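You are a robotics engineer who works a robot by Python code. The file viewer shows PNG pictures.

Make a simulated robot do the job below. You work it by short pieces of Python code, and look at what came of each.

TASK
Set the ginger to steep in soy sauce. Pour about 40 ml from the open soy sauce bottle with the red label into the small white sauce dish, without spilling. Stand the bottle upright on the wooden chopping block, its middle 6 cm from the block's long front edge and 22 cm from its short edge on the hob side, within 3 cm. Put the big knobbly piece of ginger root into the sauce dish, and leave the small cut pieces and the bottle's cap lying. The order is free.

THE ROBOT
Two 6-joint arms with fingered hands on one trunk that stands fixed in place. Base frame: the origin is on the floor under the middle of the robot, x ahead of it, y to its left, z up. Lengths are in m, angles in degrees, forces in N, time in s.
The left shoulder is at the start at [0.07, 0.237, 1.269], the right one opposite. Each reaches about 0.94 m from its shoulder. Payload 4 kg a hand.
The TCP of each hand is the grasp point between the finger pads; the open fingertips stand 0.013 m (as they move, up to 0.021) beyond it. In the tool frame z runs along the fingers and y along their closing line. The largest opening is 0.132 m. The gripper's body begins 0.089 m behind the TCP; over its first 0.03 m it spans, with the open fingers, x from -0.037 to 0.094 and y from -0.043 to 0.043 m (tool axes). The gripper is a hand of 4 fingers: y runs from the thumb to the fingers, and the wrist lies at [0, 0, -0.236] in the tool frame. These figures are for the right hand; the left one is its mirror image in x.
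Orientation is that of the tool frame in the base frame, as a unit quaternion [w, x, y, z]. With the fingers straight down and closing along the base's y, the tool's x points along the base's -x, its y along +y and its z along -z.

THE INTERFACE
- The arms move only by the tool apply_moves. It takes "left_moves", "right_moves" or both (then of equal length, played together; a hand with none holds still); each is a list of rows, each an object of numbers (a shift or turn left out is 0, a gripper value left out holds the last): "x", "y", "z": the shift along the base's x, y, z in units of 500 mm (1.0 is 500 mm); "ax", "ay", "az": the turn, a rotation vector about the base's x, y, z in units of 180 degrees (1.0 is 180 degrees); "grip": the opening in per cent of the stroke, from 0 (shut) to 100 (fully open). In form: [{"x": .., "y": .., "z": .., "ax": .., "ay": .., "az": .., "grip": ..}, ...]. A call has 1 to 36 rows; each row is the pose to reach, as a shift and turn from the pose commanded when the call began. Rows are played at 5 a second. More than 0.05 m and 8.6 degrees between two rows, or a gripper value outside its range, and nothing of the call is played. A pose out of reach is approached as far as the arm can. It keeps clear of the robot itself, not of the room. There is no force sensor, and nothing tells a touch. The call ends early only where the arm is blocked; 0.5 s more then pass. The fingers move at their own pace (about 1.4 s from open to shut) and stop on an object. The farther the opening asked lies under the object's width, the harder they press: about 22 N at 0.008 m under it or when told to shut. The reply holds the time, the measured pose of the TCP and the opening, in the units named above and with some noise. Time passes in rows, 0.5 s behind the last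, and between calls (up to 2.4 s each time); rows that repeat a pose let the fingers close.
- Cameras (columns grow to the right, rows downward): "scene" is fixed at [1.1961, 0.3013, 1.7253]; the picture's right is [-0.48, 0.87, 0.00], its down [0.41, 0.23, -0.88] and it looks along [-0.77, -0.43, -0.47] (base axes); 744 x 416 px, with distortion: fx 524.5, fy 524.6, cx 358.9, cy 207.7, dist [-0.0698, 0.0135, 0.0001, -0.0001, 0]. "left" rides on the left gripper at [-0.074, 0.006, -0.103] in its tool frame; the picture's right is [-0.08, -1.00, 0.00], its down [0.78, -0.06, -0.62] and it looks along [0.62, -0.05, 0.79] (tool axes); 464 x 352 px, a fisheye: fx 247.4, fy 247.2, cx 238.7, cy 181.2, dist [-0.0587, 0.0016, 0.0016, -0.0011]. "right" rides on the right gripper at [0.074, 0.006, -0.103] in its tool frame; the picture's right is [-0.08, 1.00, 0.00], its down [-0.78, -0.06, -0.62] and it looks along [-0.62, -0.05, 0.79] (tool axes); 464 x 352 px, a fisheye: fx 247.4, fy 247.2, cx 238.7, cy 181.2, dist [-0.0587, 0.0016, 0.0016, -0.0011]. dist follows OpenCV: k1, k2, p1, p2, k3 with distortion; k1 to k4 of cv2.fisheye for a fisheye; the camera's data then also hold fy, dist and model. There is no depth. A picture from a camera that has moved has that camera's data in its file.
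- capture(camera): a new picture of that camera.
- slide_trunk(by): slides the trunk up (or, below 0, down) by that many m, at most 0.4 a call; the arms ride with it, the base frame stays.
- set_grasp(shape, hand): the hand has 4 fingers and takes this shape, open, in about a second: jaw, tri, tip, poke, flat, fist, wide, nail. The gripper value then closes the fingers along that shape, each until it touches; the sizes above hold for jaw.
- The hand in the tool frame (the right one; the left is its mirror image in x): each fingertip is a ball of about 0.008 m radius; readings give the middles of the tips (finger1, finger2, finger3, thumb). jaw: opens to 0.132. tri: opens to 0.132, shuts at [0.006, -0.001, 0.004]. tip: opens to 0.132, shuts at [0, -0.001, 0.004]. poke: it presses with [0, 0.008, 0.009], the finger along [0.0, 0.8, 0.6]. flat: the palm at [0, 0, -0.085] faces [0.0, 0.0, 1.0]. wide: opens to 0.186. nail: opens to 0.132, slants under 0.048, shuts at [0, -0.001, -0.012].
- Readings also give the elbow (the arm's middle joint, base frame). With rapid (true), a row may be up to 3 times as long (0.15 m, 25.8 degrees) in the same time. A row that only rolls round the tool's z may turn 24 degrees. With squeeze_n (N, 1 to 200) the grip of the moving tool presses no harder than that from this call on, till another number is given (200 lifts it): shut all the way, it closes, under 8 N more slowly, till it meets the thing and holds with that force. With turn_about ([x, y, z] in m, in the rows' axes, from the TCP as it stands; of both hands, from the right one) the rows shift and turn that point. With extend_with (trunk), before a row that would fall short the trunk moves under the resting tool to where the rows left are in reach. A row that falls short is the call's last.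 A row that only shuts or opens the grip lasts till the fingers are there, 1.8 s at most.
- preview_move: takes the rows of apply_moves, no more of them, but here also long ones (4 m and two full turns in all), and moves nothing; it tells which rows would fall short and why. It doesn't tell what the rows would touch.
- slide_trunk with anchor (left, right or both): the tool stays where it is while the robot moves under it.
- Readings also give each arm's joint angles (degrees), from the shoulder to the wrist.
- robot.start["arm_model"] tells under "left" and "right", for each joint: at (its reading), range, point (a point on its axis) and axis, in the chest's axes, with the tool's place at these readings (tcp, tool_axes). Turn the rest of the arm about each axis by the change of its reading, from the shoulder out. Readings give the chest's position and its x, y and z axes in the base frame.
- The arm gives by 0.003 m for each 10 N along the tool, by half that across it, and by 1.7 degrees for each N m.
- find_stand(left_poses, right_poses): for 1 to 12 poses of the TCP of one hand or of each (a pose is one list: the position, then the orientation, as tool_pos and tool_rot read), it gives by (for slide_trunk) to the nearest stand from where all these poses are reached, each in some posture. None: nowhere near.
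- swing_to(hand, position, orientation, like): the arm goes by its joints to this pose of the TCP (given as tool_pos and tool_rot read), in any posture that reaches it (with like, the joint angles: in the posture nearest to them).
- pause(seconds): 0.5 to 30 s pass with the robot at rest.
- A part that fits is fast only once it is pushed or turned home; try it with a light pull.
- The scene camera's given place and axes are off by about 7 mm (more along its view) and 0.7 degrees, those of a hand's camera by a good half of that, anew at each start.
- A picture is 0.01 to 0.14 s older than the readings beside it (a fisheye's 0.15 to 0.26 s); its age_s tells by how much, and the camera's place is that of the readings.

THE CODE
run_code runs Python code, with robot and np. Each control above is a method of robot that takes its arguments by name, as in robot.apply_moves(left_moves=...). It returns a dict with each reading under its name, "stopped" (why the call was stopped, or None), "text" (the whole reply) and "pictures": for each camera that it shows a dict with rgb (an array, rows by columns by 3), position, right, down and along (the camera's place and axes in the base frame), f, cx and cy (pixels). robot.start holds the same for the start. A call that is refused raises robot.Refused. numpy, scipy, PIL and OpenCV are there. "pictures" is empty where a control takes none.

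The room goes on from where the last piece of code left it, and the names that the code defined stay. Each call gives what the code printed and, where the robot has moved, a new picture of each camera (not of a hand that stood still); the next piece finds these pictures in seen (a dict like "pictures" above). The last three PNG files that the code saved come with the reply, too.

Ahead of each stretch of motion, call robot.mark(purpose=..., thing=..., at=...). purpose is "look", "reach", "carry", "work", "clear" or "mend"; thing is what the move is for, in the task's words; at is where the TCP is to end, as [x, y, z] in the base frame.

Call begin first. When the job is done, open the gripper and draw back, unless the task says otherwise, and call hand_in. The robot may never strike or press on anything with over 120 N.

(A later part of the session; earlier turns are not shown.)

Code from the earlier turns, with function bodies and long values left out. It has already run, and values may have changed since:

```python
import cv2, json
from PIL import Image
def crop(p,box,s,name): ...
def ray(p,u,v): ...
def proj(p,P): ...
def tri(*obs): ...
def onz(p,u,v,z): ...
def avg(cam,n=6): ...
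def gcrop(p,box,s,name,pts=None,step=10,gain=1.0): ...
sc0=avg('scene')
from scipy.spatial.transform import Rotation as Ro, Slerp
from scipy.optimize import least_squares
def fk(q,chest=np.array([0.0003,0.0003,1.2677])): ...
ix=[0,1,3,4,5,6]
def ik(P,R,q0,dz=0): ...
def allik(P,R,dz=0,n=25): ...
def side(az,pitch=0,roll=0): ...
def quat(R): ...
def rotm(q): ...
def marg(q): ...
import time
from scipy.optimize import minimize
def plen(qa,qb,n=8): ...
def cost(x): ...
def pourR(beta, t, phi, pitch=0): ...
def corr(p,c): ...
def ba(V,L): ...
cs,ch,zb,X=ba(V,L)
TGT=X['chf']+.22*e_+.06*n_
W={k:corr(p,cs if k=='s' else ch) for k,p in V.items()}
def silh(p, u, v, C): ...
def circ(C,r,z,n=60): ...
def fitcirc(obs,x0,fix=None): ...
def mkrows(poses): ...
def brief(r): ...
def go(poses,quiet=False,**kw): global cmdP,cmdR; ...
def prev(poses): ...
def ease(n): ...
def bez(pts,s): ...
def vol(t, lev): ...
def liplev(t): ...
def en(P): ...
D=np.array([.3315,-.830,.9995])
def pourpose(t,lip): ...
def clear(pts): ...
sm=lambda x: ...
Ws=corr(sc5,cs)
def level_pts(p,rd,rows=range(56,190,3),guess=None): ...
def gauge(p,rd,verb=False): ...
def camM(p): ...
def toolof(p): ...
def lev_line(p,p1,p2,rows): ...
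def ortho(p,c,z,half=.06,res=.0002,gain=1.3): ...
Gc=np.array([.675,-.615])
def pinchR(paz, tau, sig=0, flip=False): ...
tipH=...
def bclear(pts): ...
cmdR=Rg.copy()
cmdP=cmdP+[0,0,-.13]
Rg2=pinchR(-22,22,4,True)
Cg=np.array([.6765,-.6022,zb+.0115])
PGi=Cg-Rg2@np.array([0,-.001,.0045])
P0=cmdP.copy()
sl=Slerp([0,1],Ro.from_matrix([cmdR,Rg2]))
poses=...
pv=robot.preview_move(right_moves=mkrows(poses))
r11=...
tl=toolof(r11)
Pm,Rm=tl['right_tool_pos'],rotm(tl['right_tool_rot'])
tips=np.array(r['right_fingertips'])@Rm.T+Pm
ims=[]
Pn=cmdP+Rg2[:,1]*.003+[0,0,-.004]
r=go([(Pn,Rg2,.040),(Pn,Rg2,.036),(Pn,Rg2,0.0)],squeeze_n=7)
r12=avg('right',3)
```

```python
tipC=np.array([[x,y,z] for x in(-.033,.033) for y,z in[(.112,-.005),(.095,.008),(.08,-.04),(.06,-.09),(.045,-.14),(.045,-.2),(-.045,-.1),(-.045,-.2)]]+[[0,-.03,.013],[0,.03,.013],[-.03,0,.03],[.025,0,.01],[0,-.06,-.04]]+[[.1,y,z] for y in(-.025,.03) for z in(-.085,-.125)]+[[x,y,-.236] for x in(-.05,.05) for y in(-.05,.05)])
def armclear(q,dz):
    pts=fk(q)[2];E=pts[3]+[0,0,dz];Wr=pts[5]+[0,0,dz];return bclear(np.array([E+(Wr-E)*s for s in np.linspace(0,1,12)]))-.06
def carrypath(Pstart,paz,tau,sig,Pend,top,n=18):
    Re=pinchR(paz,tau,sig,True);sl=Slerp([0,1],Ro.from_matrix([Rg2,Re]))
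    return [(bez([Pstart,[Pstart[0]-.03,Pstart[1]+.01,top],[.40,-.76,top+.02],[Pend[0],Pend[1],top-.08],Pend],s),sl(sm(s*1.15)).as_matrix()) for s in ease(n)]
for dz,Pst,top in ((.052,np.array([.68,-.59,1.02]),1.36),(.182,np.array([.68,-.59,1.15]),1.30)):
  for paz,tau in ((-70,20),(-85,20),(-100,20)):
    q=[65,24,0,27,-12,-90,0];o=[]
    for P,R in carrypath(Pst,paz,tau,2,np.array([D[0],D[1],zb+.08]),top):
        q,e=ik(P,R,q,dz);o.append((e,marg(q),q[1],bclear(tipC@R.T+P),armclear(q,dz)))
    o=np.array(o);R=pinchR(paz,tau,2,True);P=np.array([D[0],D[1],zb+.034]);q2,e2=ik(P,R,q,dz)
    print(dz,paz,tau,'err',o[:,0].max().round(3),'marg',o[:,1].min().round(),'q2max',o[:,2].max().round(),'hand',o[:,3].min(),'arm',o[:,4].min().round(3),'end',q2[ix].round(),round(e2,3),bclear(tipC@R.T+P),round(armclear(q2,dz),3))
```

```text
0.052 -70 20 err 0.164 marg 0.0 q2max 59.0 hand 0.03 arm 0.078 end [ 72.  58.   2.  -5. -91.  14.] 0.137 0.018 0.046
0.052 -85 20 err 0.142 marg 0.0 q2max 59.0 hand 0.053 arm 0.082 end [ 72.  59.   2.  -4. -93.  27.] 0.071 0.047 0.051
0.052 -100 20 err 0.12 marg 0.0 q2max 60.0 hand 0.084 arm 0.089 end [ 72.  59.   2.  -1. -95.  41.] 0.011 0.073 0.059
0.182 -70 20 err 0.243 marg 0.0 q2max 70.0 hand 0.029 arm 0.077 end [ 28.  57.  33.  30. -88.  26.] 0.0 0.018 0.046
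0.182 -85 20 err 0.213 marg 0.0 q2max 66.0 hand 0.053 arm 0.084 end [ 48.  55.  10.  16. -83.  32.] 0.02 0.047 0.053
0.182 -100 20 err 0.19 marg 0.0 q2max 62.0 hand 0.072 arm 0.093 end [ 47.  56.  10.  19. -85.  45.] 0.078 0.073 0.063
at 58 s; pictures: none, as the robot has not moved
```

```python
def carrypath(Pstart,paz,tau,sig,Pend,top,n=18):
    Re=pinchR(paz,tau,sig,True);sl=Slerp([0,1],Ro.from_matrix([Rg2,Re]))
    return [(bez([Pstart,[Pstart[0]-.06,Pstart[1]+.02,top],[.42,-.70,top+.02],[Pend[0],Pend[1],top-.08],Pend],s),sl(sm(s*1.1)).as_matrix()) for s in ease(n)]
t0=time.time()
for dz,Pst,top in ((.052,np.array([.68,-.59,1.02]),1.35),(.182,np.array([.68,-.59,1.15]),1.28)):
  for paz,tau,sig in ((-50,10,0),(-70,10,0),(-70,12,4),(-85,12,6),(-100,14,8),(-85,8,0),(-100,8,4)):
    q=[65,24,0,27,-12,-90,0];o=[]
    for P,R in carrypath(Pst,paz,tau,sig,np.array([D[0],D[1],zb+.08]),top,14):
        q,e=ik(P,R,q,dz);o.append((e,marg(q),q[1],bclear(tipC@R.T+P),armclear(q,dz),q[3]))
    o=np.array(o);R=pinchR(paz,tau,sig,True);P=np.array([D[0],D[1],zb+.034]);q2,e2=ik(P,R,q,dz)
    print(dz,paz,tau,sig,'err',o[:,0].max().round(3),o[:,0].argmax(),'marg',o[:,1].min().round(),'q2max',o[:,2].max().round(),'hand',o[:,3].min(),'arm',o[:,4].min().round(3),'end',q2[ix].round(),round(e2,3),bclear(tipC@R.T+P),round(armclear(q2,dz),3))
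```

```text
0.052 -50 10 0 err 0.264 6 marg 0.0 q2max 63.0 hand 0.05 arm 0.113 end [ 72.  62.   2.   6. -90. -11.] 0.184 0.041 0.084
0.052 -70 10 0 err 0.236 6 marg 0.0 q2max 63.0 hand 0.044 arm 0.112 end [ 72.  62.   2.   6. -91.   9.] 0.138 0.035 0.084
0.052 -70 12 4 err 0.259 6 marg 0.0 q2max 62.0 hand 0.037 arm 0.104 end [ 73.  61.   2.   3. -90.  11.] 0.185 0.03 0.074
0.052 -85 12 6 err 0.246 6 marg 0.0 q2max 61.0 hand 0.054 arm 0.101 end [ 73.  60.   2.   2. -90.  26.] 0.165 0.046 0.071
0.052 -100 14 8 err 0.224 6 marg 0.0 q2max 60.0 hand 0.081 arm 0.092 end [ 73.  60.   2.  -1. -92.  42.] 0.121 0.062 0.062
0.052 -85 8 0 err 0.222 6 marg 0.0 q2max 63.0 hand 0.067 arm 0.12 end [ 72.  63.   2.   8. -92.  22.] 0.115 0.054 0.093
0.052 -100 8 4 err 0.226 6 marg 0.0 q2max 63.0 hand 0.088 arm 0.116 end [ 72.  62.   2.   7. -91.  38.] 0.133 0.076 0.088
0.182 -50 10 0 err 0.184 4 marg 0.0 q2max 90.0 hand 0.048 arm 0.11 end [ 12.  65.  43.  54. -82.  10.] 0.0 0.041 0.082
0.182 -70 10 0 err 0.196 4 marg 0.0 q2max 78.0 hand 0.042 arm 0.112 end [ 22.  62.  34.  47. -85.  24.] 0.0 0.035 0.085
0.182 -70 12 4 err 0.191 4 marg 0.0 q2max 83.0 hand 0.037 arm 0.101 end [ 14.  63.  43.  49. -84.  31.] 0.0 0.03 0.072
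0.182 -85 12 6 err 0.208 5 marg 0.0 q2max 78.0 hand 0.051 arm 0.098 end [ 18.  62.  40.  45. -85.  44.] 0.0 0.046 0.07
0.182 -100 14 8 err 0.309 6 marg 0.0 q2max 71.0 hand 0.052 arm 0.093 end [ 30.  58.  29.  33. -87.  54.] 0.0 0.062 0.064
0.182 -85 8 0 err 0.203 5 marg 0.0 q2max 77.0 hand 0.052 arm 0.122 end [ 27.  61.  29.  46. -85.  34.] 0.0 0.054 0.096
0.182 -100 8 4 err 0.212 5 marg 0.0 q2max 78.0 hand 0.052 arm 0.116 end [ 22.  62.  33.  47. -85.  53.] 0.0 0.076 0.09
at 58 s; pictures: none, as the robot has not moved
```

```python
for f in (2,10,20,30,60,90):
    pts=fk([0,90,0,f,0,0,0])[2];w=pts[5]-pts[1];print(f,round(np.linalg.norm(w),3),round(np.hypot(w[0],w[2]),3))
def info(path,dz):
    sh=np.array([.07,-.2364,1.268+dz]);q=[65,24,0,27,-12,-90,0]
    for P,R in path:
        w=P-R[:,2]*.236-sh;q=np.array(q,float);q[3]=max(q[3],30);q,e=ik(P,R,q,dz)
        print(P.round(3),'dist',round(np.linalg.norm(w),3),'rad',round(np.hypot(w[0],w[2]),3),q[ix].round(),round(e,3),bclear(tipC@R.T+P),round(armclear(q,dz),3))
info(carrypath(np.array([.68,-.59,1.15]),-85,10,3,np.array([D[0],D[1],zb+.08]),1.28,14),.182)
print()
info(carrypath(np.array([.68,-.59,1.02]),-85,10,3,np.array([D[0],D[1],zb+.08]),1.35,14),.052)
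```

```text
2 0.701 0.012
10 0.703 0.06
20 0.7 0.119
30 0.692 0.175
60 0.637 0.311
90 0.539 0.373
[ 0.677 -0.589  1.156] dist 0.684 rad 0.63 [ 64.  24.  37. -12. -99.  -1.] 0.0 0.2 0.27
[ 0.666 -0.588  1.174] dist 0.673 rad 0.618 [  61.   25.   44.  -11. -104.   -1.] 0.0 0.191 0.268
[ 0.645 -0.591  1.199] dist 0.655 rad 0.597 [  59.   27.   53.   -8. -110.   -1.] 0.0 0.172 0.263
[ 0.611 -0.603  1.224] dist 0.634 rad 0.567 [  57.   31.   58.   -5. -115.    1.] 0.053 0.141 0.252
[ 0.566 -0.626  1.244] dist 0.614 rad 0.527 [  53.   38.   63.    3. -115.    8.] 0.198 0.102 0.226
[ 0.513 -0.66   1.252] dist 0.601 rad 0.48 [  33.   59.   84.   38. -115.   32.] 0.205 0.07 0.224
[ 0.459 -0.701  1.245] dist 0.598 rad 0.43 [  27.   68.   80.   49. -115.   42.] 0.11 0.065 0.232
[ 0.411 -0.743  1.223] dist 0.607 rad 0.383 [  26.   71.   71.   50. -115.   46.] 0.005 0.051 0.218
[ 0.374 -0.779  1.19 ] dist 0.624 rad 0.347 [  15.   77.   65.   62. -105.   52.] 0.0 0.081 0.201
[ 0.351 -0.806  1.15 ] dist 0.642 rad 0.328 [  9.  78.  58.  66. -98.  52.] 0.0 0.059 0.175
[ 0.338 -0.821  1.111] dist 0.656 rad 0.326 [ 11.  74.  52.  62. -95.  49.] 0.0 0.057 0.151
[ 0.333 -0.828  1.078] dist 0.666 rad 0.333 [ 13.  70.  48.  57. -92.  46.] 0.0 0.062 0.13
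[ 0.332 -0.83   1.056] dist 0.671 rad 0.342 [ 15.  68.  45.  54. -90.  44.] 0.0 0.061 0.115
[ 0.332 -0.83   1.048] dist 0.673 rad 0.346 [ 16.  67.  43.  53. -90.  44.] 0.0 0.06 0.11

[ 0.677 -0.589  1.036] dist 0.683 rad 0.629 [  64.   24.   38.  -12. -100.   -1.] 0.0 0.184 0.217
[ 0.666 -0.588  1.081] dist 0.67 rad 0.616 [  64.   25.   45.  -12. -107.   -3.] 0.0 0.175 0.22
[ 0.645 -0.591  1.143] dist 0.656 rad 0.598 [  67.   27.   51.  -12. -115.   -5.] 0.017 0.17 0.226
[ 0.611 -0.603  1.207] dist 0.643 rad 0.577 [  82.   28.   32.  -20. -115.   -5.] 0.164 0.137 0.253
[ 0.566 -0.626  1.261] dist 0.635 rad 0.551 [ 100.   30.   12.  -26. -115.   -1.] 0.222 0.113 0.287
[ 0.513 -0.66   1.292] dist 0.632 rad 0.518 [ 110.   35.    2.  -31. -115.    5.] 0.231 0.109 0.299
[ 0.459 -0.701  1.298] dist 0.632 rad 0.476 [ 113.   42.    2.  -32. -115.    9.] 0.234 0.115 0.288
[ 0.411 -0.743  1.279] dist 0.636 rad 0.427 [ 113.   48.    2.  -32. -115.   14.] 0.217 0.102 0.269
[ 0.374 -0.779  1.24 ] dist 0.641 rad 0.377 [ 111.   54.    2.  -29. -112.   18.] 0.198 0.1 0.241
[ 0.351 -0.806  1.189] dist 0.646 rad 0.337 [  90.   60.   17.  -12. -115.   20.] 0.183 0.094 0.192
[ 0.338 -0.821  1.136] dist 0.649 rad 0.311 [  28.   80.   55.   56. -113.   46.] 0.0 0.067 0.169
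[ 0.333 -0.828  1.091] dist 0.651 rad 0.303 [  16.   82.   55.   65. -104.   48.] 0.0 0.063 0.14
[ 0.332 -0.83   1.059] dist 0.652 rad 0.303 [  12.   81.   54.   67. -100.   48.] 0.0 0.061 0.118
[ 0.332 -0.83   1.048] dist 0.653 rad 0.304 [ 11.  80.  54.  67. -99.  48.] 0.0 0.06 0.11
at 58 s; pictures: none, as the robot has not moved
```

```python
def carrypath2(Pstart,Re,Pend,top,lean,n=18):
    sl=Slerp([0,1],Ro.from_matrix([Rg2,Re]));out=[]
    for s in ease(n):
        P=bez([Pstart,[Pstart[0]-.08,Pstart[1]-.02,top],[.43,-.74,top+.03],[Pend[0],Pend[1],top-.08],Pend],s)
        d=P-[.07,-.237,0];d[2]=0;d/=np.linalg.norm(d)
        out.append((P,(Ro.from_rotvec(np.cross(d,[0,0,1])*np.radians(lean)*np.sin(np.pi*min(1,s/.85)))*sl(sm(s*1.1))).as_matrix()))
    return out
Re=pinchR(-80,10,1,True)
info(carrypath2(np.array([.68,-.59,1.145]),Re,np.array([D[0],D[1],zb+.085]),1.27,16,18),.182)
P=np.array([D[0],D[1],zb+.034]);print(ik(P,Re,[20,65,0,40,50,-85,40],.182),bclear(tipC@Re.T+P),clear(tipC@Re.T+P))
```

```text
[ 0.678 -0.591  1.149] dist 0.684 rad 0.631 [ 63.  24.  37. -12. -97.  -0.] 0.0 0.201 0.266
[ 0.67  -0.593  1.16 ] dist 0.672 rad 0.618 [  60.   25.   44.  -10. -101.   -1.] 0.0 0.192 0.26
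[ 0.656 -0.598  1.176] dist 0.653 rad 0.596 [  56.   27.   53.   -8. -105.   -0.] 0.0 0.178 0.252
[ 0.636 -0.607  1.195] dist 0.63 rad 0.568 [  52.   30.   63.   -5. -108.    2.] 0.0 0.157 0.242
[ 0.609 -0.622  1.215] dist 0.604 rad 0.534 [  47.   35.   72.   -0. -112.    6.] 0.0 0.13 0.231
[ 0.576 -0.642  1.232] dist 0.58 rad 0.497 [  43.   41.   79.    7. -114.   13.] 0.0 0.099 0.221
[ 0.538 -0.668  1.243] dist 0.562 rad 0.459 [  37.   50.   84.   17. -115.   22.] 0.0 0.071 0.218
[ 0.497 -0.696  1.246] dist 0.554 rad 0.423 [  30.   60.   86.   30. -113.   34.] 0.0 0.062 0.224
[ 0.457 -0.726  1.24 ] dist 0.557 rad 0.391 [  20.   72.   85.   46. -106.   46.] 0.0 0.055 0.232
[ 0.421 -0.755  1.225] dist 0.571 rad 0.364 [ -0.  90.  81.  70. -90.  57.] 0.002 0.053 0.225
[ 0.39  -0.78   1.202] dist 0.593 rad 0.343 [ -3.  90.  73.  76. -89.  55.] 0.023 0.072 0.207
[ 0.366 -0.8    1.174] dist 0.62 rad 0.33 [ -8.  90.  66.  82. -86.  53.] 0.004 0.072 0.19
[ 0.35  -0.814  1.144] dist 0.646 rad 0.325 [ 10.  77.  57.  65. -97.  46.] 0.0 0.056 0.173
[ 0.339 -0.823  1.114] dist 0.661 rad 0.326 [ 15.  73.  50.  59. -97.  41.] 0.0 0.053 0.156
[ 0.334 -0.828  1.089] dist 0.667 rad 0.33 [ 16.  71.  47.  57. -94.  40.] 0.0 0.056 0.14
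[ 0.332 -0.83   1.07 ] dist 0.672 rad 0.336 [ 17.  69.  44.  55. -92.  38.] 0.0 0.057 0.127
[ 0.332 -0.83   1.058] dist 0.675 rad 0.341 [ 18.  67.  43.  53. -91.  37.] 0.0 0.056 0.119
[ 0.332 -0.83   1.053] dist 0.676 rad 0.343 [ 18.  67.  42.  53. -91.  37.] 0.0 0.056 0.116
(array([ 24.4137,  61.2103,   0.    ,  31.9508,  44.7633, -85.6194,
        32.3223]), np.float64(2.570769353208217e-14)) 0.044 [0.01, 0.066, 0.025, 0.0]
at 58 s; pictures: none, as the robot has not moved
```

```python
def jpath(qs,qm,qe,dz,n):
    c=2*qm-(qs+qe)/2;out=[]
    for s in ease(n):
        q=bez([qs,c,qe],s);p,R,_=fk(q);out.append((p+[0,0,dz],R,q))
    return out
Plift=cmdP+np.array([0,.012,.035])
qs,e=ik(Plift+[0,0,.13],Rg2,[63,24,0,37,-12,-97,0],.182)
Pov=np.array([D[0],D[1],zb+.085]);qe,e=ik(Pov,Re,[18,67,0,42,53,-91,37],.182)
qm=np.array([40,58,0,72,22,-108,28.])
for P,R,q in jpath(qs,qm,qe,.182,16): print(P.round(3),R[:,2].round(2),q[ix].round(),bclear(tipC@R.T+P),round(armclear(q,.182),3))
robot.mark(purpose="carry",thing="big piece of ginger root",at=[D[0],D[1],zb+.035])
P0=cmdP.copy()
r=go([(P0+(Plift-P0)*s,Rg2) for s in ease(5)]);print(r['right_fingertips'])
r13=avg('right',3);sc13=avg('scene',3)
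gcrop(r13,(160,80,320,240),6,'a.png',gain=1.4)
gcrop(sc13,(60,255,160,340),10,'b.png',gain=1.4)
```

```text
[ 0.677 -0.598  1.15 ] [-0.08 -0.37 -0.93] [ 64.  25.  34. -12. -96.   1.] 0.197 0.264
[ 0.666 -0.62   1.163] [-0.06 -0.37 -0.93] [ 63.  27.  38. -10. -98.   3.] 0.177 0.25
[ 0.648 -0.651  1.184] [-0.04 -0.38 -0.92] [  60.   31.   44.   -6. -100.    6.] 0.151 0.233
[ 0.622 -0.684  1.209] [-0.01 -0.4  -0.92] [  57.   36.   52.   -2. -102.   10.] 0.123 0.218
[ 0.592 -0.713  1.234] [ 0.02 -0.42 -0.91] [  53.   42.   59.    3. -105.   15.] 0.102 0.211
[ 0.561 -0.734  1.254] [ 0.03 -0.44 -0.9 ] [  49.   48.   65.    9. -107.   19.] 0.089 0.211
[ 0.532 -0.749  1.264] [ 0.03 -0.45 -0.89] [  45.   53.   70.   16. -108.   24.] 0.083 0.214
[ 0.507 -0.759  1.26 ] [ 0.01 -0.44 -0.9 ] [  40.   58.   72.   22. -108.   28.] 0.075 0.216
[ 0.484 -0.77   1.243] [-0.02 -0.41 -0.91] [  35.   62.   72.   28. -107.   31.] 0.06 0.211
[ 0.461 -0.781  1.215] [-0.05 -0.35 -0.93] [  31.   64.   69.   34. -105.   34.] 0.047 0.197
[ 0.436 -0.794  1.18 ] [-0.09 -0.28 -0.96] [  27.   66.   64.   40. -102.   35.] 0.057 0.174
[ 0.409 -0.806  1.142] [-0.12 -0.21 -0.97] [ 24.  67.  58.  44. -99.  36.] 0.042 0.148
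[ 0.381 -0.817  1.107] [-0.15 -0.14 -0.98] [ 21.  67.  52.  48. -96.  37.] 0.024 0.127
[ 0.356 -0.824  1.078] [-0.16 -0.09 -0.98] [ 20.  67.  47.  51. -93.  37.] 0.039 0.117
[ 0.338 -0.829  1.06 ] [-0.17 -0.06 -0.98] [ 18.  67.  43.  52. -92.  37.] 0.051 0.116
[ 0.331 -0.83   1.053] [-0.17 -0.05 -0.98] [ 18.  67.  42.  53. -91.  37.] 0.056 0.116
t 60.5 stop None P [ 0.681  -0.5901  1.0152] err [ 0.0004 -0.0001 -0.0002] rot err [-0.22  0.13 -0.02] w 0.0186 q [64.8, 23.7, 0.0, 32.9, -12.5, -95.9, -0.2] chest 1.3205
[[0.0232, 0.0892, -0.0019], [0.0006, 0.0131, 0.0039], [-0.0225, 0.089, -0.0026], [0.0005, -0.02, 0.0029]]
at 61 s; pictures: scene, right, a.png, b.png
```

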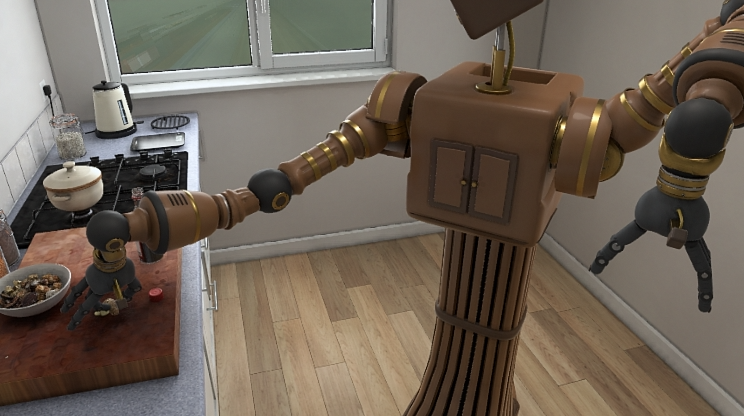

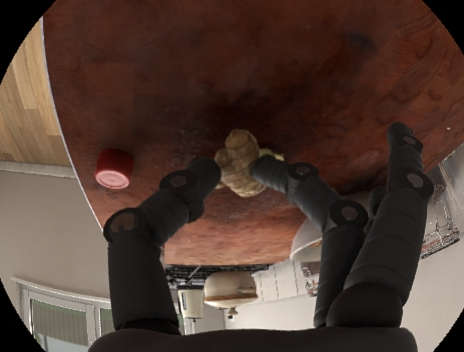

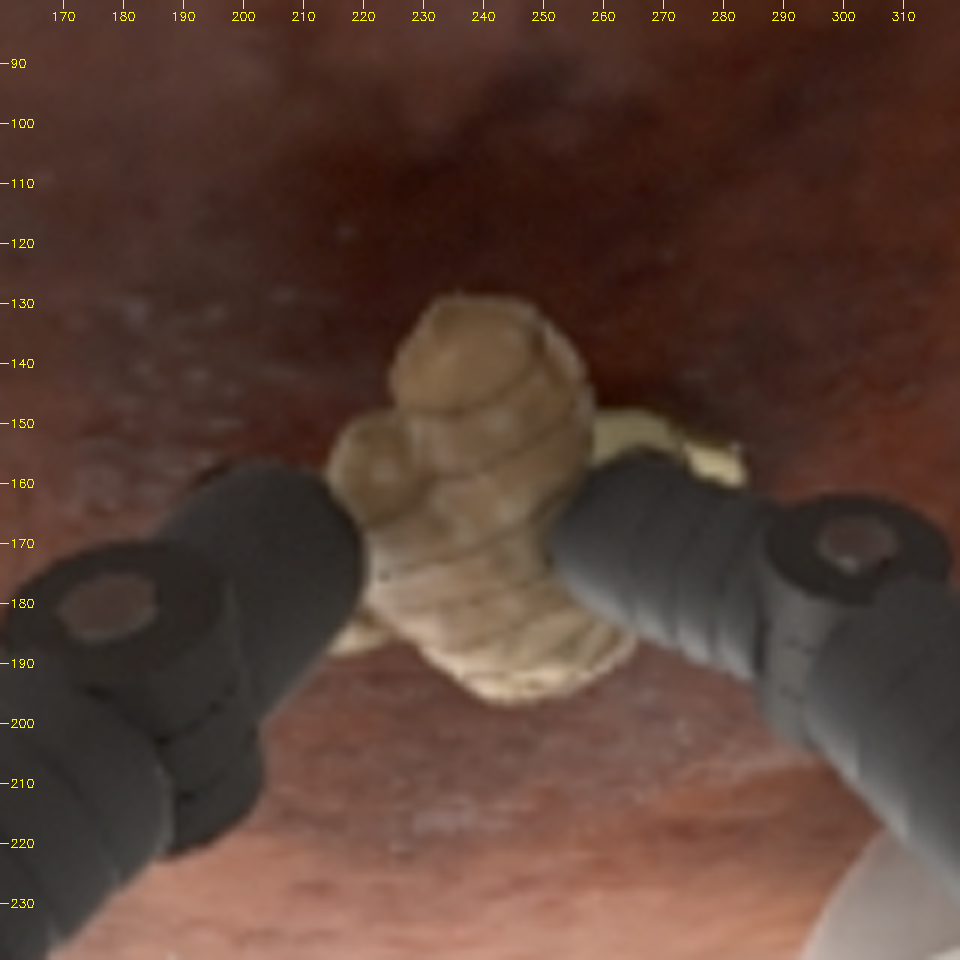

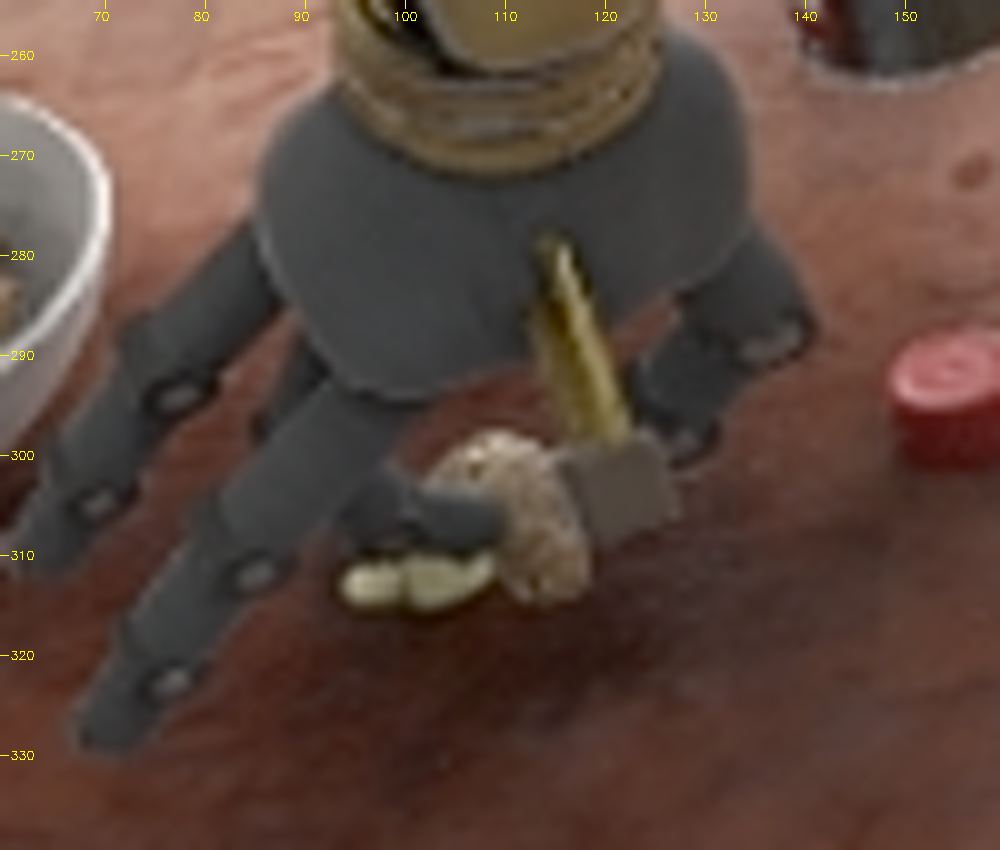

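```python
cam=np.array([[x,y,z] for x in(.04,.07,.1) for y in(-.02,.005,.03) for z in(-.085,-.105,-.125)]);tipC=np.vstack([tipC,cam])
path=[]
N=22
for (P,R,q),s in zip(jpath(qs,qm,qe,.182,N),ease(N)):
    b=np.sin(np.pi*np.clip((s-.5)/.5,0,1))**1.0
    path.append((P+b*np.array([-.012,-.008,.022]),R))
q=qs;o=[]
for P,R in path:
    q,e=ik(P,R,q,.182);o.append((e,marg(q),q[1],q[3],bclear(tipC@R.T+P)))
o=np.array(o);print(o.min(0),o.max(0))
assert o[:,0].max()<2e-3 and o[:,4].min()>.03
r=robot.slide_trunk(by=0.128);cmdP=cmdP+[0,0,.128];brief(r)
pv=robot.preview_move(right_moves=mkrows(path));print(pv['text'][:400])
if 'every row is in reach' in pv['text']:
    r=go(path);print(r['right_fingertips'])
    r14=avg('right');sc14=avg('scene');W['14']=corr(r14,ch)
    gcrop(r14,(150,40,330,230),5,'a.png',gain=1.2,pts=proj(W['14'],circ(D,.0426,D[2],40)))
    gcrop(sc14,(110,150,220,260),8,'b.png',gain=1.3)
```

```text
[ 0.      6.9551 24.1565 33.7681  0.03  ] [ 0.     23.9191 69.7374 72.1972  0.2   ]
Traceback (most recent call last):
  File "code45", line 11, in <module>
    assert o[:,0].max()<2e-3 and o[:,4].min()>.03
           ^^^^^^^^^^^^^^^^^^^^^^^^^^^^^^^^^^^^^^
AssertionError
at 61 s; pictures: none, as the robot has not moved
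```

```python
path=[]
for (P,R,q),s in zip(jpath(qs,qm,qe,.182,N),ease(N)):
    b=np.sin(np.pi*np.clip((s-.5)/.5,0,1))
    path.append((P+b*np.array([-.026,-.016,.030]),R))
q=qs;o=[]
for P,R in path:
    q,e=ik(P,R,q,.182);o.append((e,marg(q),q[1],q[3],bclear(tipC@R.T+P)))
o=np.array(o);print(o.min(0),o.max(0),o[:,4])
assert o[:,0].max()<2e-3 and o[:,4].min()>.035 and o[:,2].max()<82
r=robot.slide_trunk(by=0.128);cmdP=cmdP+[0,0,.128];brief(r)
pv=robot.preview_move(right_moves=mkrows(path));print(pv['text'][:400])
if 'every row is in reach' in pv['text']:
    r=go(path);print(r['right_fingertips'])
    r14=avg('right');sc14=avg('scene');W['14']=corr(r14,ch)
    gcrop(r14,(150,40,330,230),5,'a.png',gain=1.2,pts=proj(W['14'],circ(D,.0426,D[2],40)))
    gcrop(sc14,(110,150,220,260),8,'b.png',gain=1.3)
```

```text
[ 0.      6.9551 24.1565 33.7681  0.035 ] [ 0.     23.9191 73.0916 72.6725  0.2   ] [0.2   0.19  0.172 0.153 0.132 0.114 0.1   0.091 0.085 0.081 0.075 0.079
 0.083 0.086 0.085 0.076 0.049 0.035 0.042 0.049 0.054 0.056]
Traceback (most recent call last):
  File "code46", line 9, in <module>
    assert o[:,0].max()<2e-3 and o[:,4].min()>.035 and o[:,2].max()<82
           ^^^^^^^^^^^^^^^^^^^^^^^^^^^^^^^^^^^^^^^^^^^^^^^^^^^^^^^^^^^
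AssertionError
at 61 s; pictures: none, as the robot has not moved
```

```python
r=robot.slide_trunk(by=0.128);cmdP=cmdP+[0,0,.128];brief(r)
pv=robot.preview_move(right_moves=mkrows(path));print(pv['text'][:400])
if 'every row is in reach' in pv['text']:
    r=go(path);print(r['right_fingertips'])
    r14=avg('right');sc14=avg('scene');W['14']=corr(r14,ch)
    gcrop(r14,(150,40,330,230),5,'a.png',gain=1.2,pts=proj(W['14'],circ(D,.0426,D[2],40)))
    gcrop(sc14,(110,150,220,260),8,'b.png',gain=1.3)
```

```text
t 62.7 stop None P [ 0.6825 -0.5896  1.143 ] err [ 0.0019  0.0004 -0.0004] rot err [-0.22  0.13 -0.02] w 0.0185 q [64.8, 23.6, 0.0, 33.2, -12.5, -96.1, -0.2] chest 1.4466
every row is in reach
right fingertips at the last pose, as now bent (base frame): [[0.37, -0.915, 1.054], [0.333, -0.843, 1.049], [0.325, -0.922, 1.061], [0.328, -0.811, 1.05]]
t 67.5 stop None P [ 0.3306 -0.8295  1.0555] err [-0.0009  0.0005  0.002 ] rot err [-0.07 -0.12  0.12] w 0.0183 q [16.1, 67.9, 0.0, 43.5, 54.7, -91.1, 37.8] chest 1.4466
[[0.0229, 0.0902, -0.0026], [0.0006, 0.0131, 0.0039], [-0.0229, 0.0892, -0.0031], [0.0005, -0.02, 0.0029]]
at 67 s; pictures: scene, right, left, a.png, b.png
```

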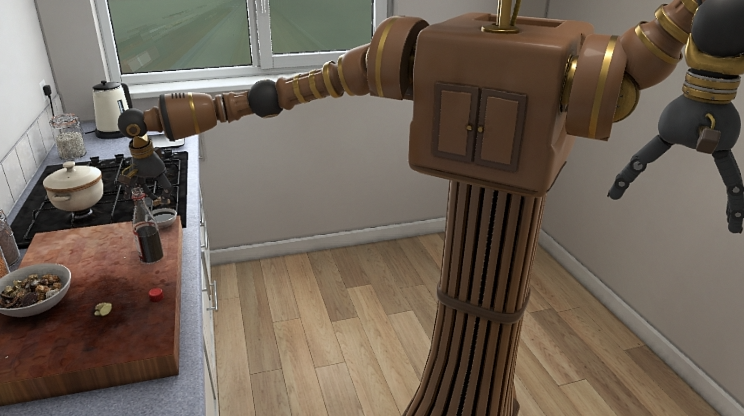

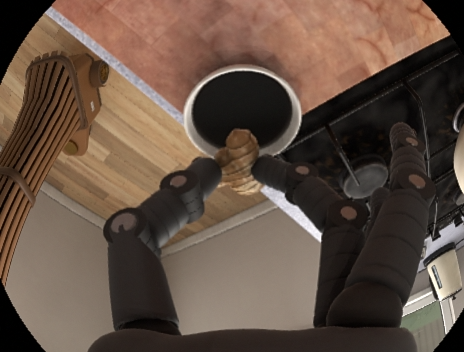

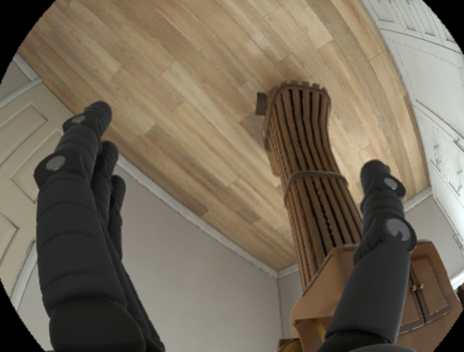

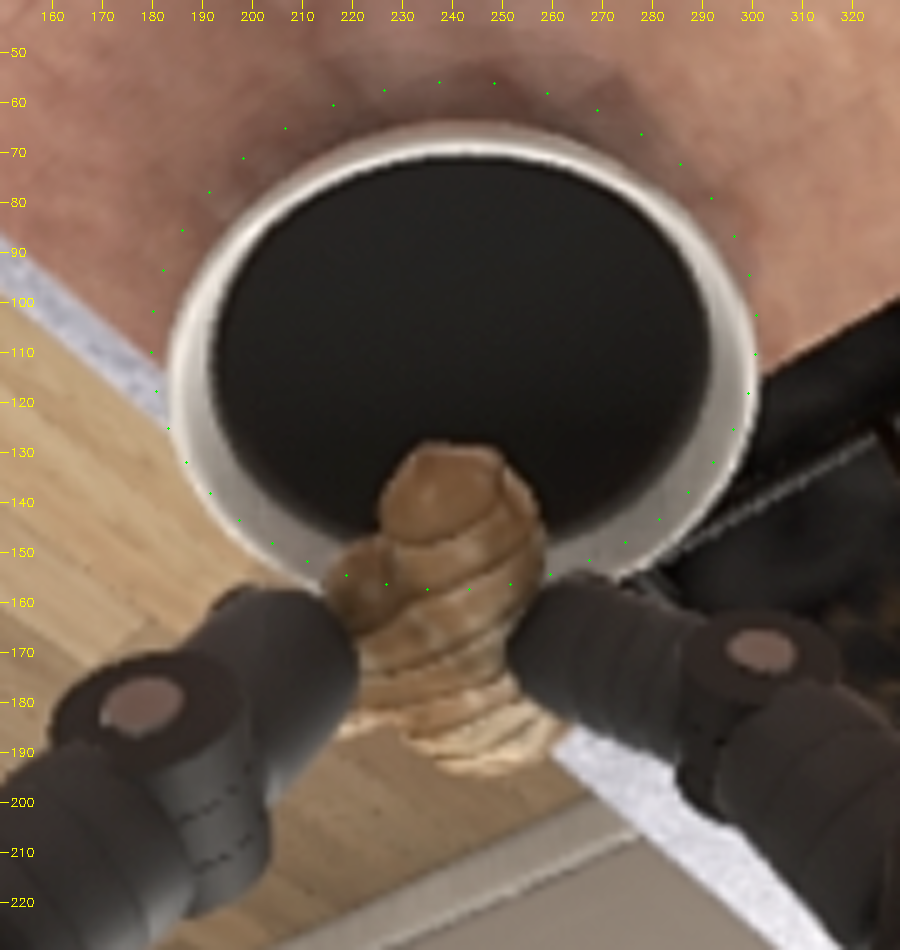

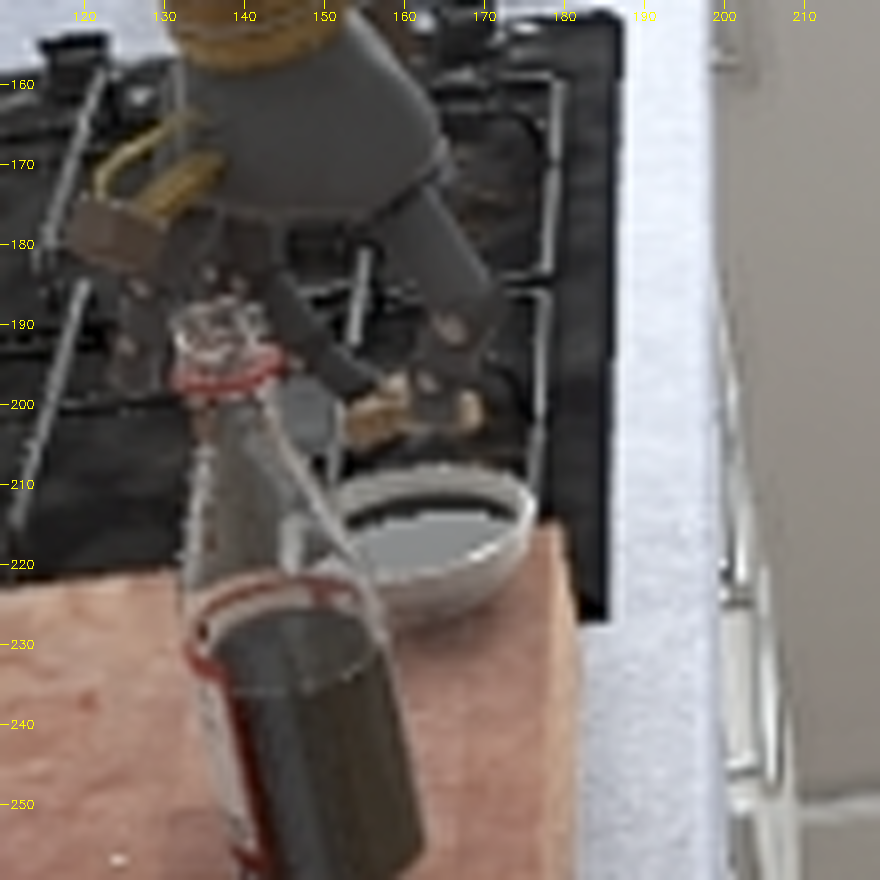

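```python
tl=toolof(r14);Pm,Rm=tl['right_tool_pos'],rotm(tl['right_tool_rot']);print(Pm,cmdP)
tips=np.array(r['right_fingertips'])@Rm.T+Pm;print(proj(W['14'],tips[[1,3]]))
rim14=[(183.2,117),(186,100),(195,85),(210,73.5),(240,67),(270,72.5),(288,85),(298,100),(301.5,117),(297,134),(288,146),(275,155),(207,155.5),(194,144),(186,131)]
liq14=[(191.7,110),(195,94),(198,127),(208,139),(220,146),(265,145.5),(278,138),(288,126),(292,110),(288.5,93)]
def f(c):
    q=corr(r14,np.r_[c[:3],ch[3:]]);return np.r_[(proj(q,tips[[1,3]])-[(265.7,168.6),(207,171.5)]).ravel()/1.,(c-ch[:3])/.003]
c2=least_squares(f,ch[:3],x_scale=.001).x;print(c2,ch[:3]);q14=corr(r14,np.r_[c2,ch[3:]])
def fitz(p,pts,z):
    Q=np.array([onz(p,u,v,z) for u,v in pts])[:,:2];s=least_squares(lambda x:np.hypot(*(Q-x[:2]).T)-x[2],[*D[:2],.04]);return s.x,s.fun.std().round(4)
for z in (.997,.9995,1.002): print(z,fitz(q14,rim14,z),fitz(W['14'],rim14,z))
for z in (.985,.988,.991): print('liq',z,fitz(q14,liq14,z))
# ginger outline in the tool frame, from the view before the grasp
gout=np.array([(.6875,-.579),(.6945,-.592),(.688,-.61),(.687,-.628),(.676,-.632),(.664,-.626),(.657,-.619),(.651,-.611),(.654,-.601),(.668,-.592)])
s=minimize(lambda c:np.hypot(*(gout-c).T).max(),[.676,-.606],method='Nelder-Mead',options=dict(xatol=1e-5,fatol=1e-6));print(s.x,s.fun)
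Gt=Rg2.T@(np.r_[s.x-[.6765,-.6030],-.003])+[0,-.0035,.0035];print('ginger centre in tool',Gt)
```

```text
[ 0.331  -0.829   1.0557] [ 0.3315 -0.83    1.0535]
[[267.58   163.6243]
 [205.923  168.818 ]]
[-0.003  -0.0016 -0.0057] [-0.0032  0.0003 -0.0024]
0.997 (array([ 0.3258, -0.8324,  0.0436]), np.float64(0.0005)) (array([ 0.3226, -0.8325,  0.0434]), np.float64(0.0005))
0.9995 (array([ 0.3274, -0.8321,  0.0429]), np.float64(0.0005)) (array([ 0.3242, -0.8322,  0.0427]), np.float64(0.0005))
1.002 (array([ 0.3291, -0.8318,  0.0422]), np.float64(0.0005)) (array([ 0.3259, -0.8319,  0.0419]), np.float64(0.0005))
liq 0.985 (array([ 0.3261, -0.8332,  0.0388]), np.float64(0.0005))
liq 0.988 (array([ 0.3279, -0.8328,  0.038 ]), np.float64(0.0005))
liq 0.991 (array([ 0.3298, -0.8325,  0.0373]), np.float64(0.0005))
[ 0.6777 -0.6046] 0.0274354538378478
ginger centre in tool [ 0.0002 -0.002   0.0068]
at 67 s; pictures: none, as the robot has not moved
```

```python
Prel=np.array([.328,-.832,zb+.030])-Re@np.array([.0005,-.0035,.0035]);print(Prel)
P0=cmdP.copy()
poses=[(bez([P0,[Prel[0],Prel[1],Prel[2]+.025],Prel],s),Re) for s in ease(8)]
pv=robot.preview_move(right_moves=mkrows(poses));print(pv['text'][:300])
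robot.mark(purpose="carry",thing="big piece of ginger root",at=Prel.tolist())
r=go(poses)
r15=avg('right',3);sc15=avg('scene',3)
gcrop(r15,(140,80,340,250),5,'a.png',gain=1.3)
gcrop(sc15,(130,185,200,240),13,'b.png',gain=1.3)
```

```text
[ 0.3287 -0.8354  1.0021]
every row is in reach
right fingertips at the last pose, as now bent (base frame): [[0.367, -0.92, 1.002], [0.331, -0.849, 0.998], [0.323, -0.927, 1.01], [0.325, -0.816, 0.998]]
t 69.4 stop None P [ 0.3281 -0.8362  1.0019] err [-0.0006 -0.0008 -0.0002] rot err [-0.07 -0.12  0.12] w 0.0183 q [24.8, 61.7, 0.0, 31.1, 44.8, -85.4, 31.3] chest 1.4466
at 69 s; pictures: scene, right, a.png, b.png
```

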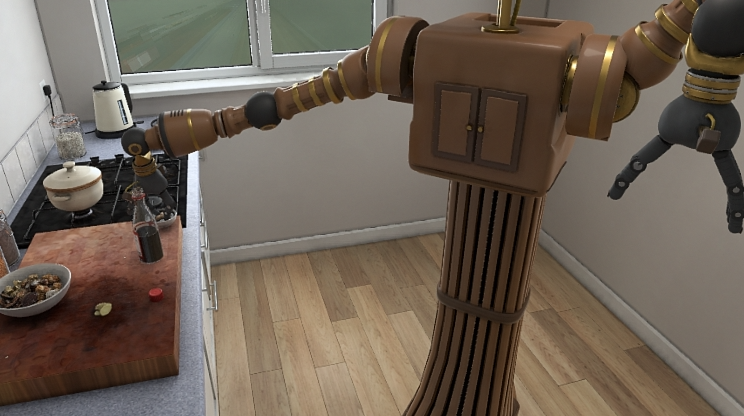

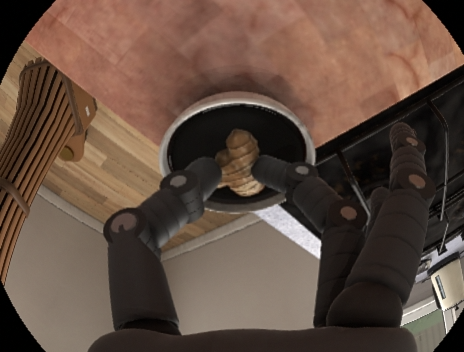

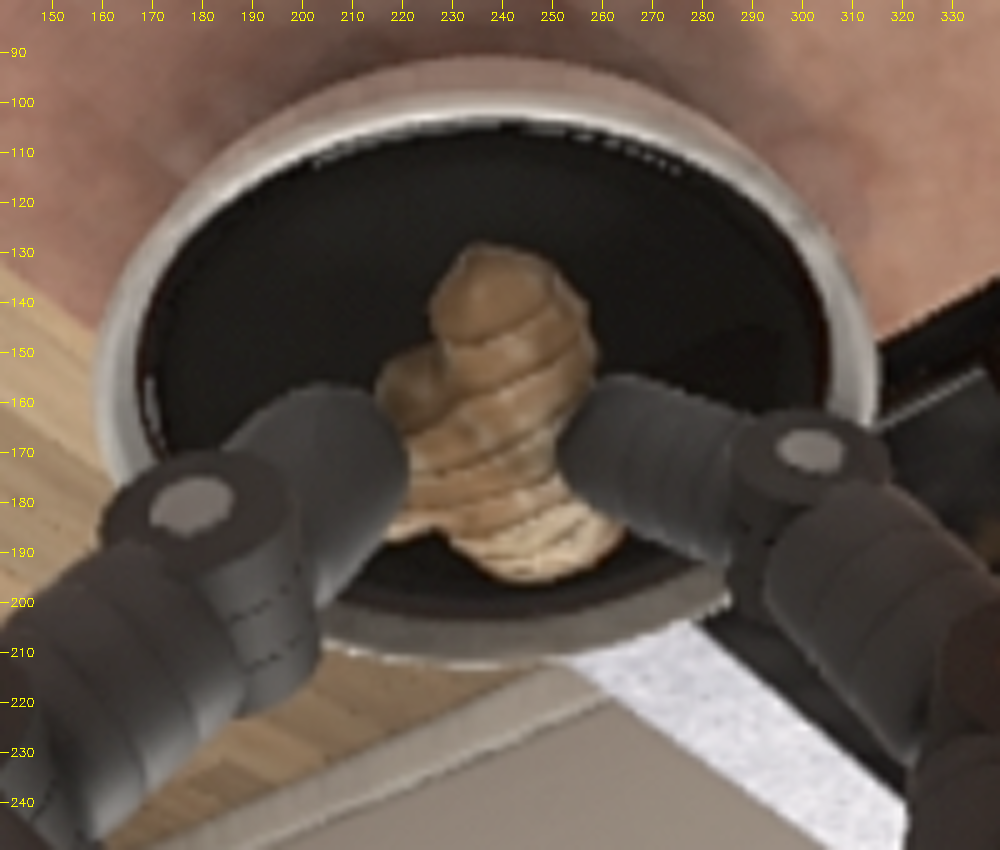

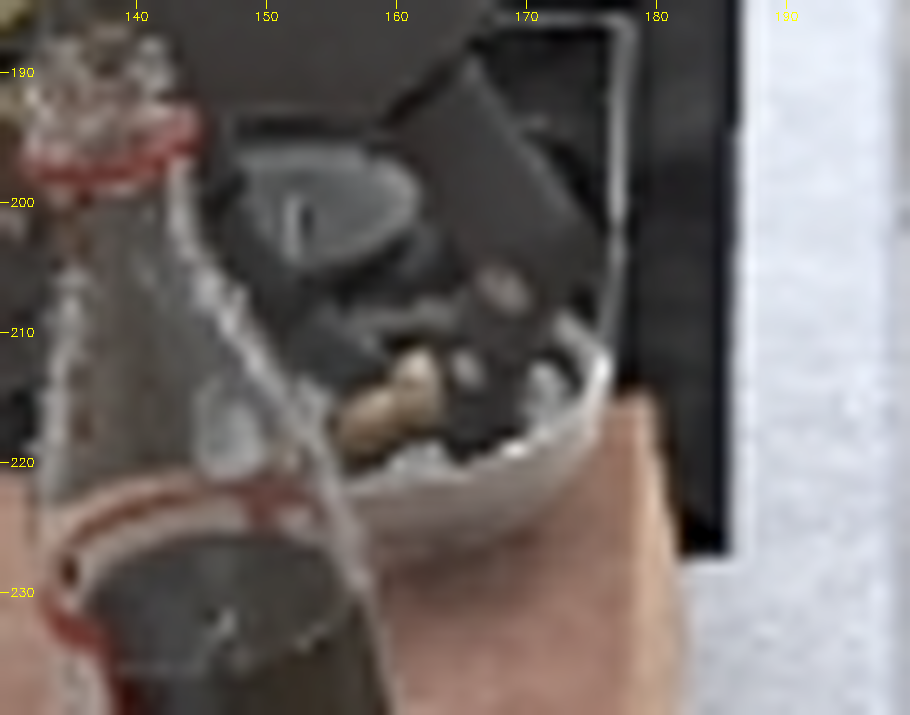

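```python
Pup=Prel+np.array([-.004,0,.06])
robot.mark(purpose="clear",thing="big piece of ginger root",at=Pup.tolist())
poses=[(Prel,Re,.032)]+[(Prel+(Pup-Prel)*s,Re,.032+.02*max(0,s-.3)) for s in ease(7)]
r=go(poses);print(r['right_fingertips'])
r16=avg('right',4);sc16=avg('scene',4)
gcrop(r16,(150,40,330,200),6,'a.png',gain=1.3)
gcrop(sc16,(130,185,200,240),13,'b.png',gain=1.3)
```

```text
t 72.1 stop None P [ 0.3242 -0.8366  1.0618] err [-0.0005 -0.0012 -0.0003] rot err [-0.07 -0.12  0.12] w 0.0454 q [16.5, 68.7, 0.0, 42.3, 54.9, -91.2, 36.4] chest 1.4466
[[0.0227, 0.1023, -0.012], [-0.0002, 0.0309, 0.0051], [-0.0232, 0.102, -0.012], [0.0, -0.033, 0.0028]]
at 72 s; pictures: scene, right, a.png, b.png
```

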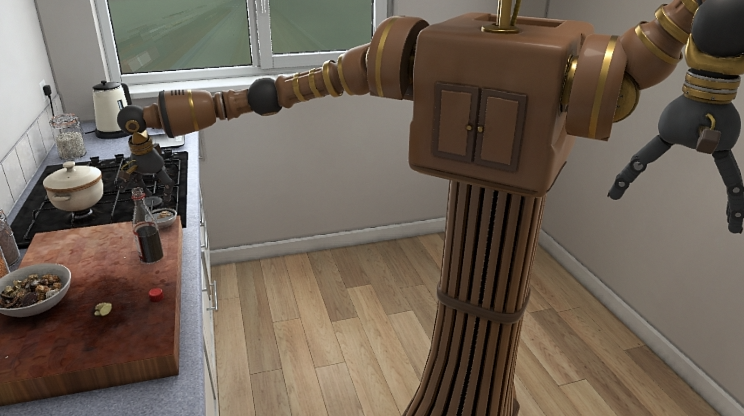

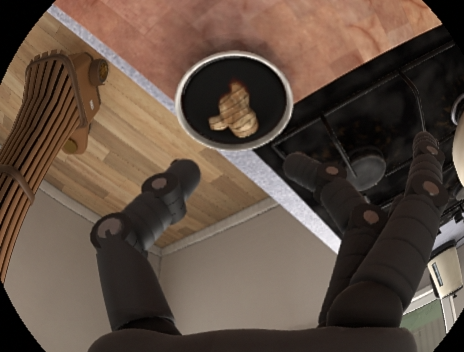

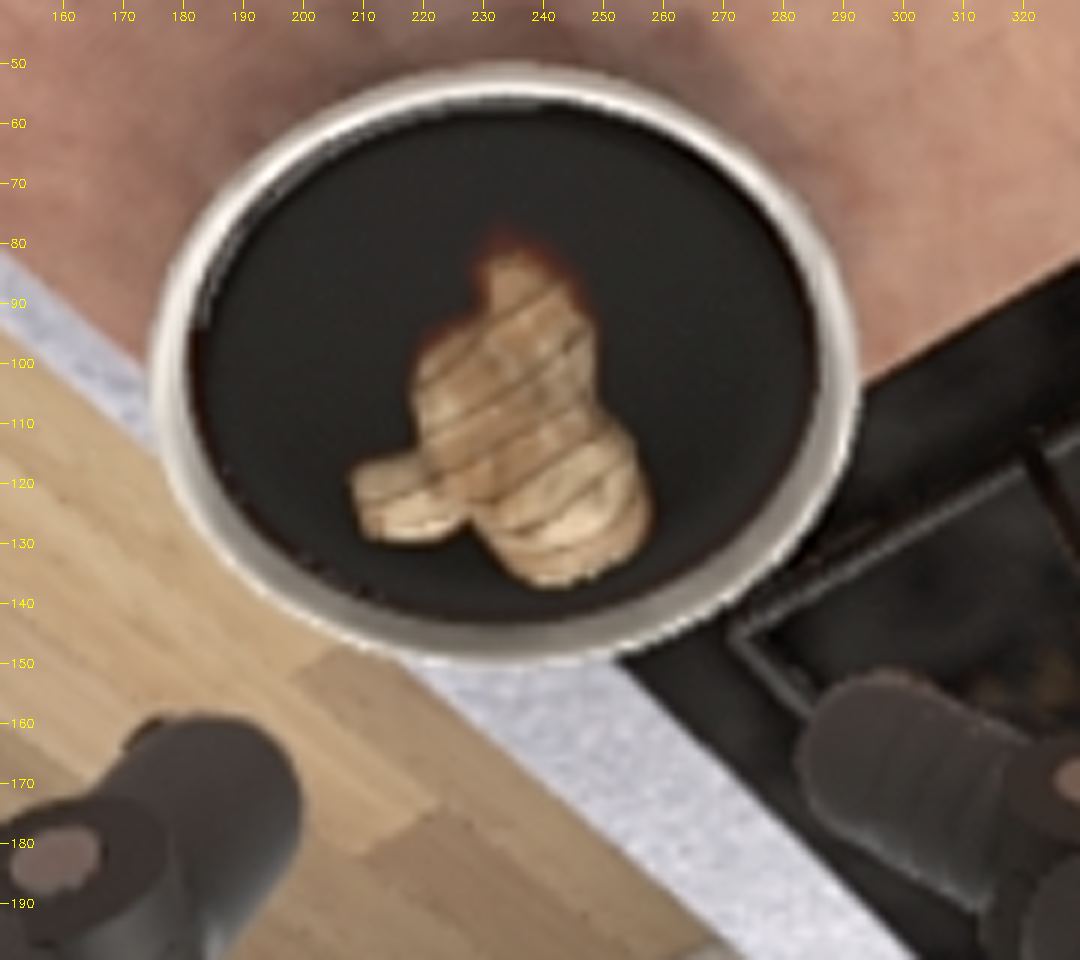

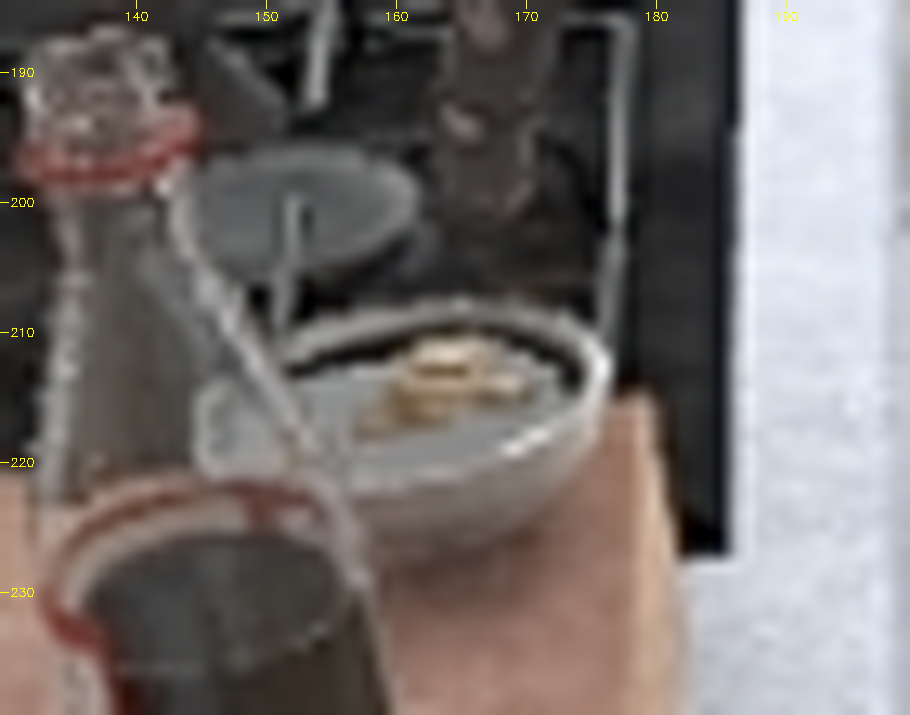

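```python
Pf=np.array([.345,-.825,1.20]);Rf=pinchR(-72,14,0,True)
P0=cmdP.copy();sl=Slerp([0,1],Ro.from_matrix([cmdR,Rf]))
poses=[(bez([P0,P0+[0,0,.09],Pf],s),sl(s).as_matrix(),.046+.086*s) for s in ease(8)]
q=np.array(r['right_joint angles']);o=[]
for P,R,g in poses:
    q,e=ik(P,R,q,.179);o.append((e,marg(q),q[1],bclear(tipH@R.T+P)))
print(np.array(o))
pv=robot.preview_move(right_moves=mkrows(poses));print(pv['text'][:300])
if 'every row is in reach' in pv['text'] and np.array(o)[:,3].min()>.035:
    robot.mark(purpose="clear",thing="sauce dish",at=Pf.tolist())
    r=go(poses)
    r17=avg('right',4);sc17=avg('scene',5)
    gcrop(sc17,(60,170,220,340),6,'a.png',gain=1.3,pts=np.vstack([proj(Ws,circ(TGT,.03,zb+.005,24)),proj(Ws,circ(TGT,.013,zb+.197,12)),proj(Ws,circ(D,.0426,D[2],24))]))
    gcrop(sc0,(60,170,220,340),6,'b.png',gain=1.3)
    m=tri((Ws,137,190.3),(W['8'],240.5,29.3))[0];print('bottle mouth',m,en(m))
```

```text
[[ 0.     22.8683 69.332   0.064 ]
 [ 0.     21.0148 71.0012  0.065 ]
 [ 0.     18.2237 72.9288  0.064 ]
 [ 0.     14.6924 74.1792  0.07  ]
 [ 0.     10.8498 74.2617  0.08  ]
 [ 0.      7.5049 73.5219  0.091 ]
 [ 0.      5.3381 72.7033  0.098 ]
 [ 0.      4.6045 72.3666  0.101 ]]
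every row is in reach
right fingertips at the last pose, as now bent (base frame): [[0.401, -0.915, 1.206], [0.354, -0.855, 1.195], [0.358, -0.928, 1.217], [0.335, -0.795, 1.197]]
t 74.3 stop None P [ 0.3441 -0.826   1.2003] err [-0.0009 -0.001   0.0003] rot err [ 0.03 -0.16 -0.04] w 0.1305 q [28.6, 73.2, 0.0, 51.6, 47.2, -109.9, 31.1] chest 1.4466
bottle mouth [ 0.4701 -0.7198  1.1645] [0.219 0.062 1.165]
at 74 s; pictures: scene, right, a.png, b.png
```

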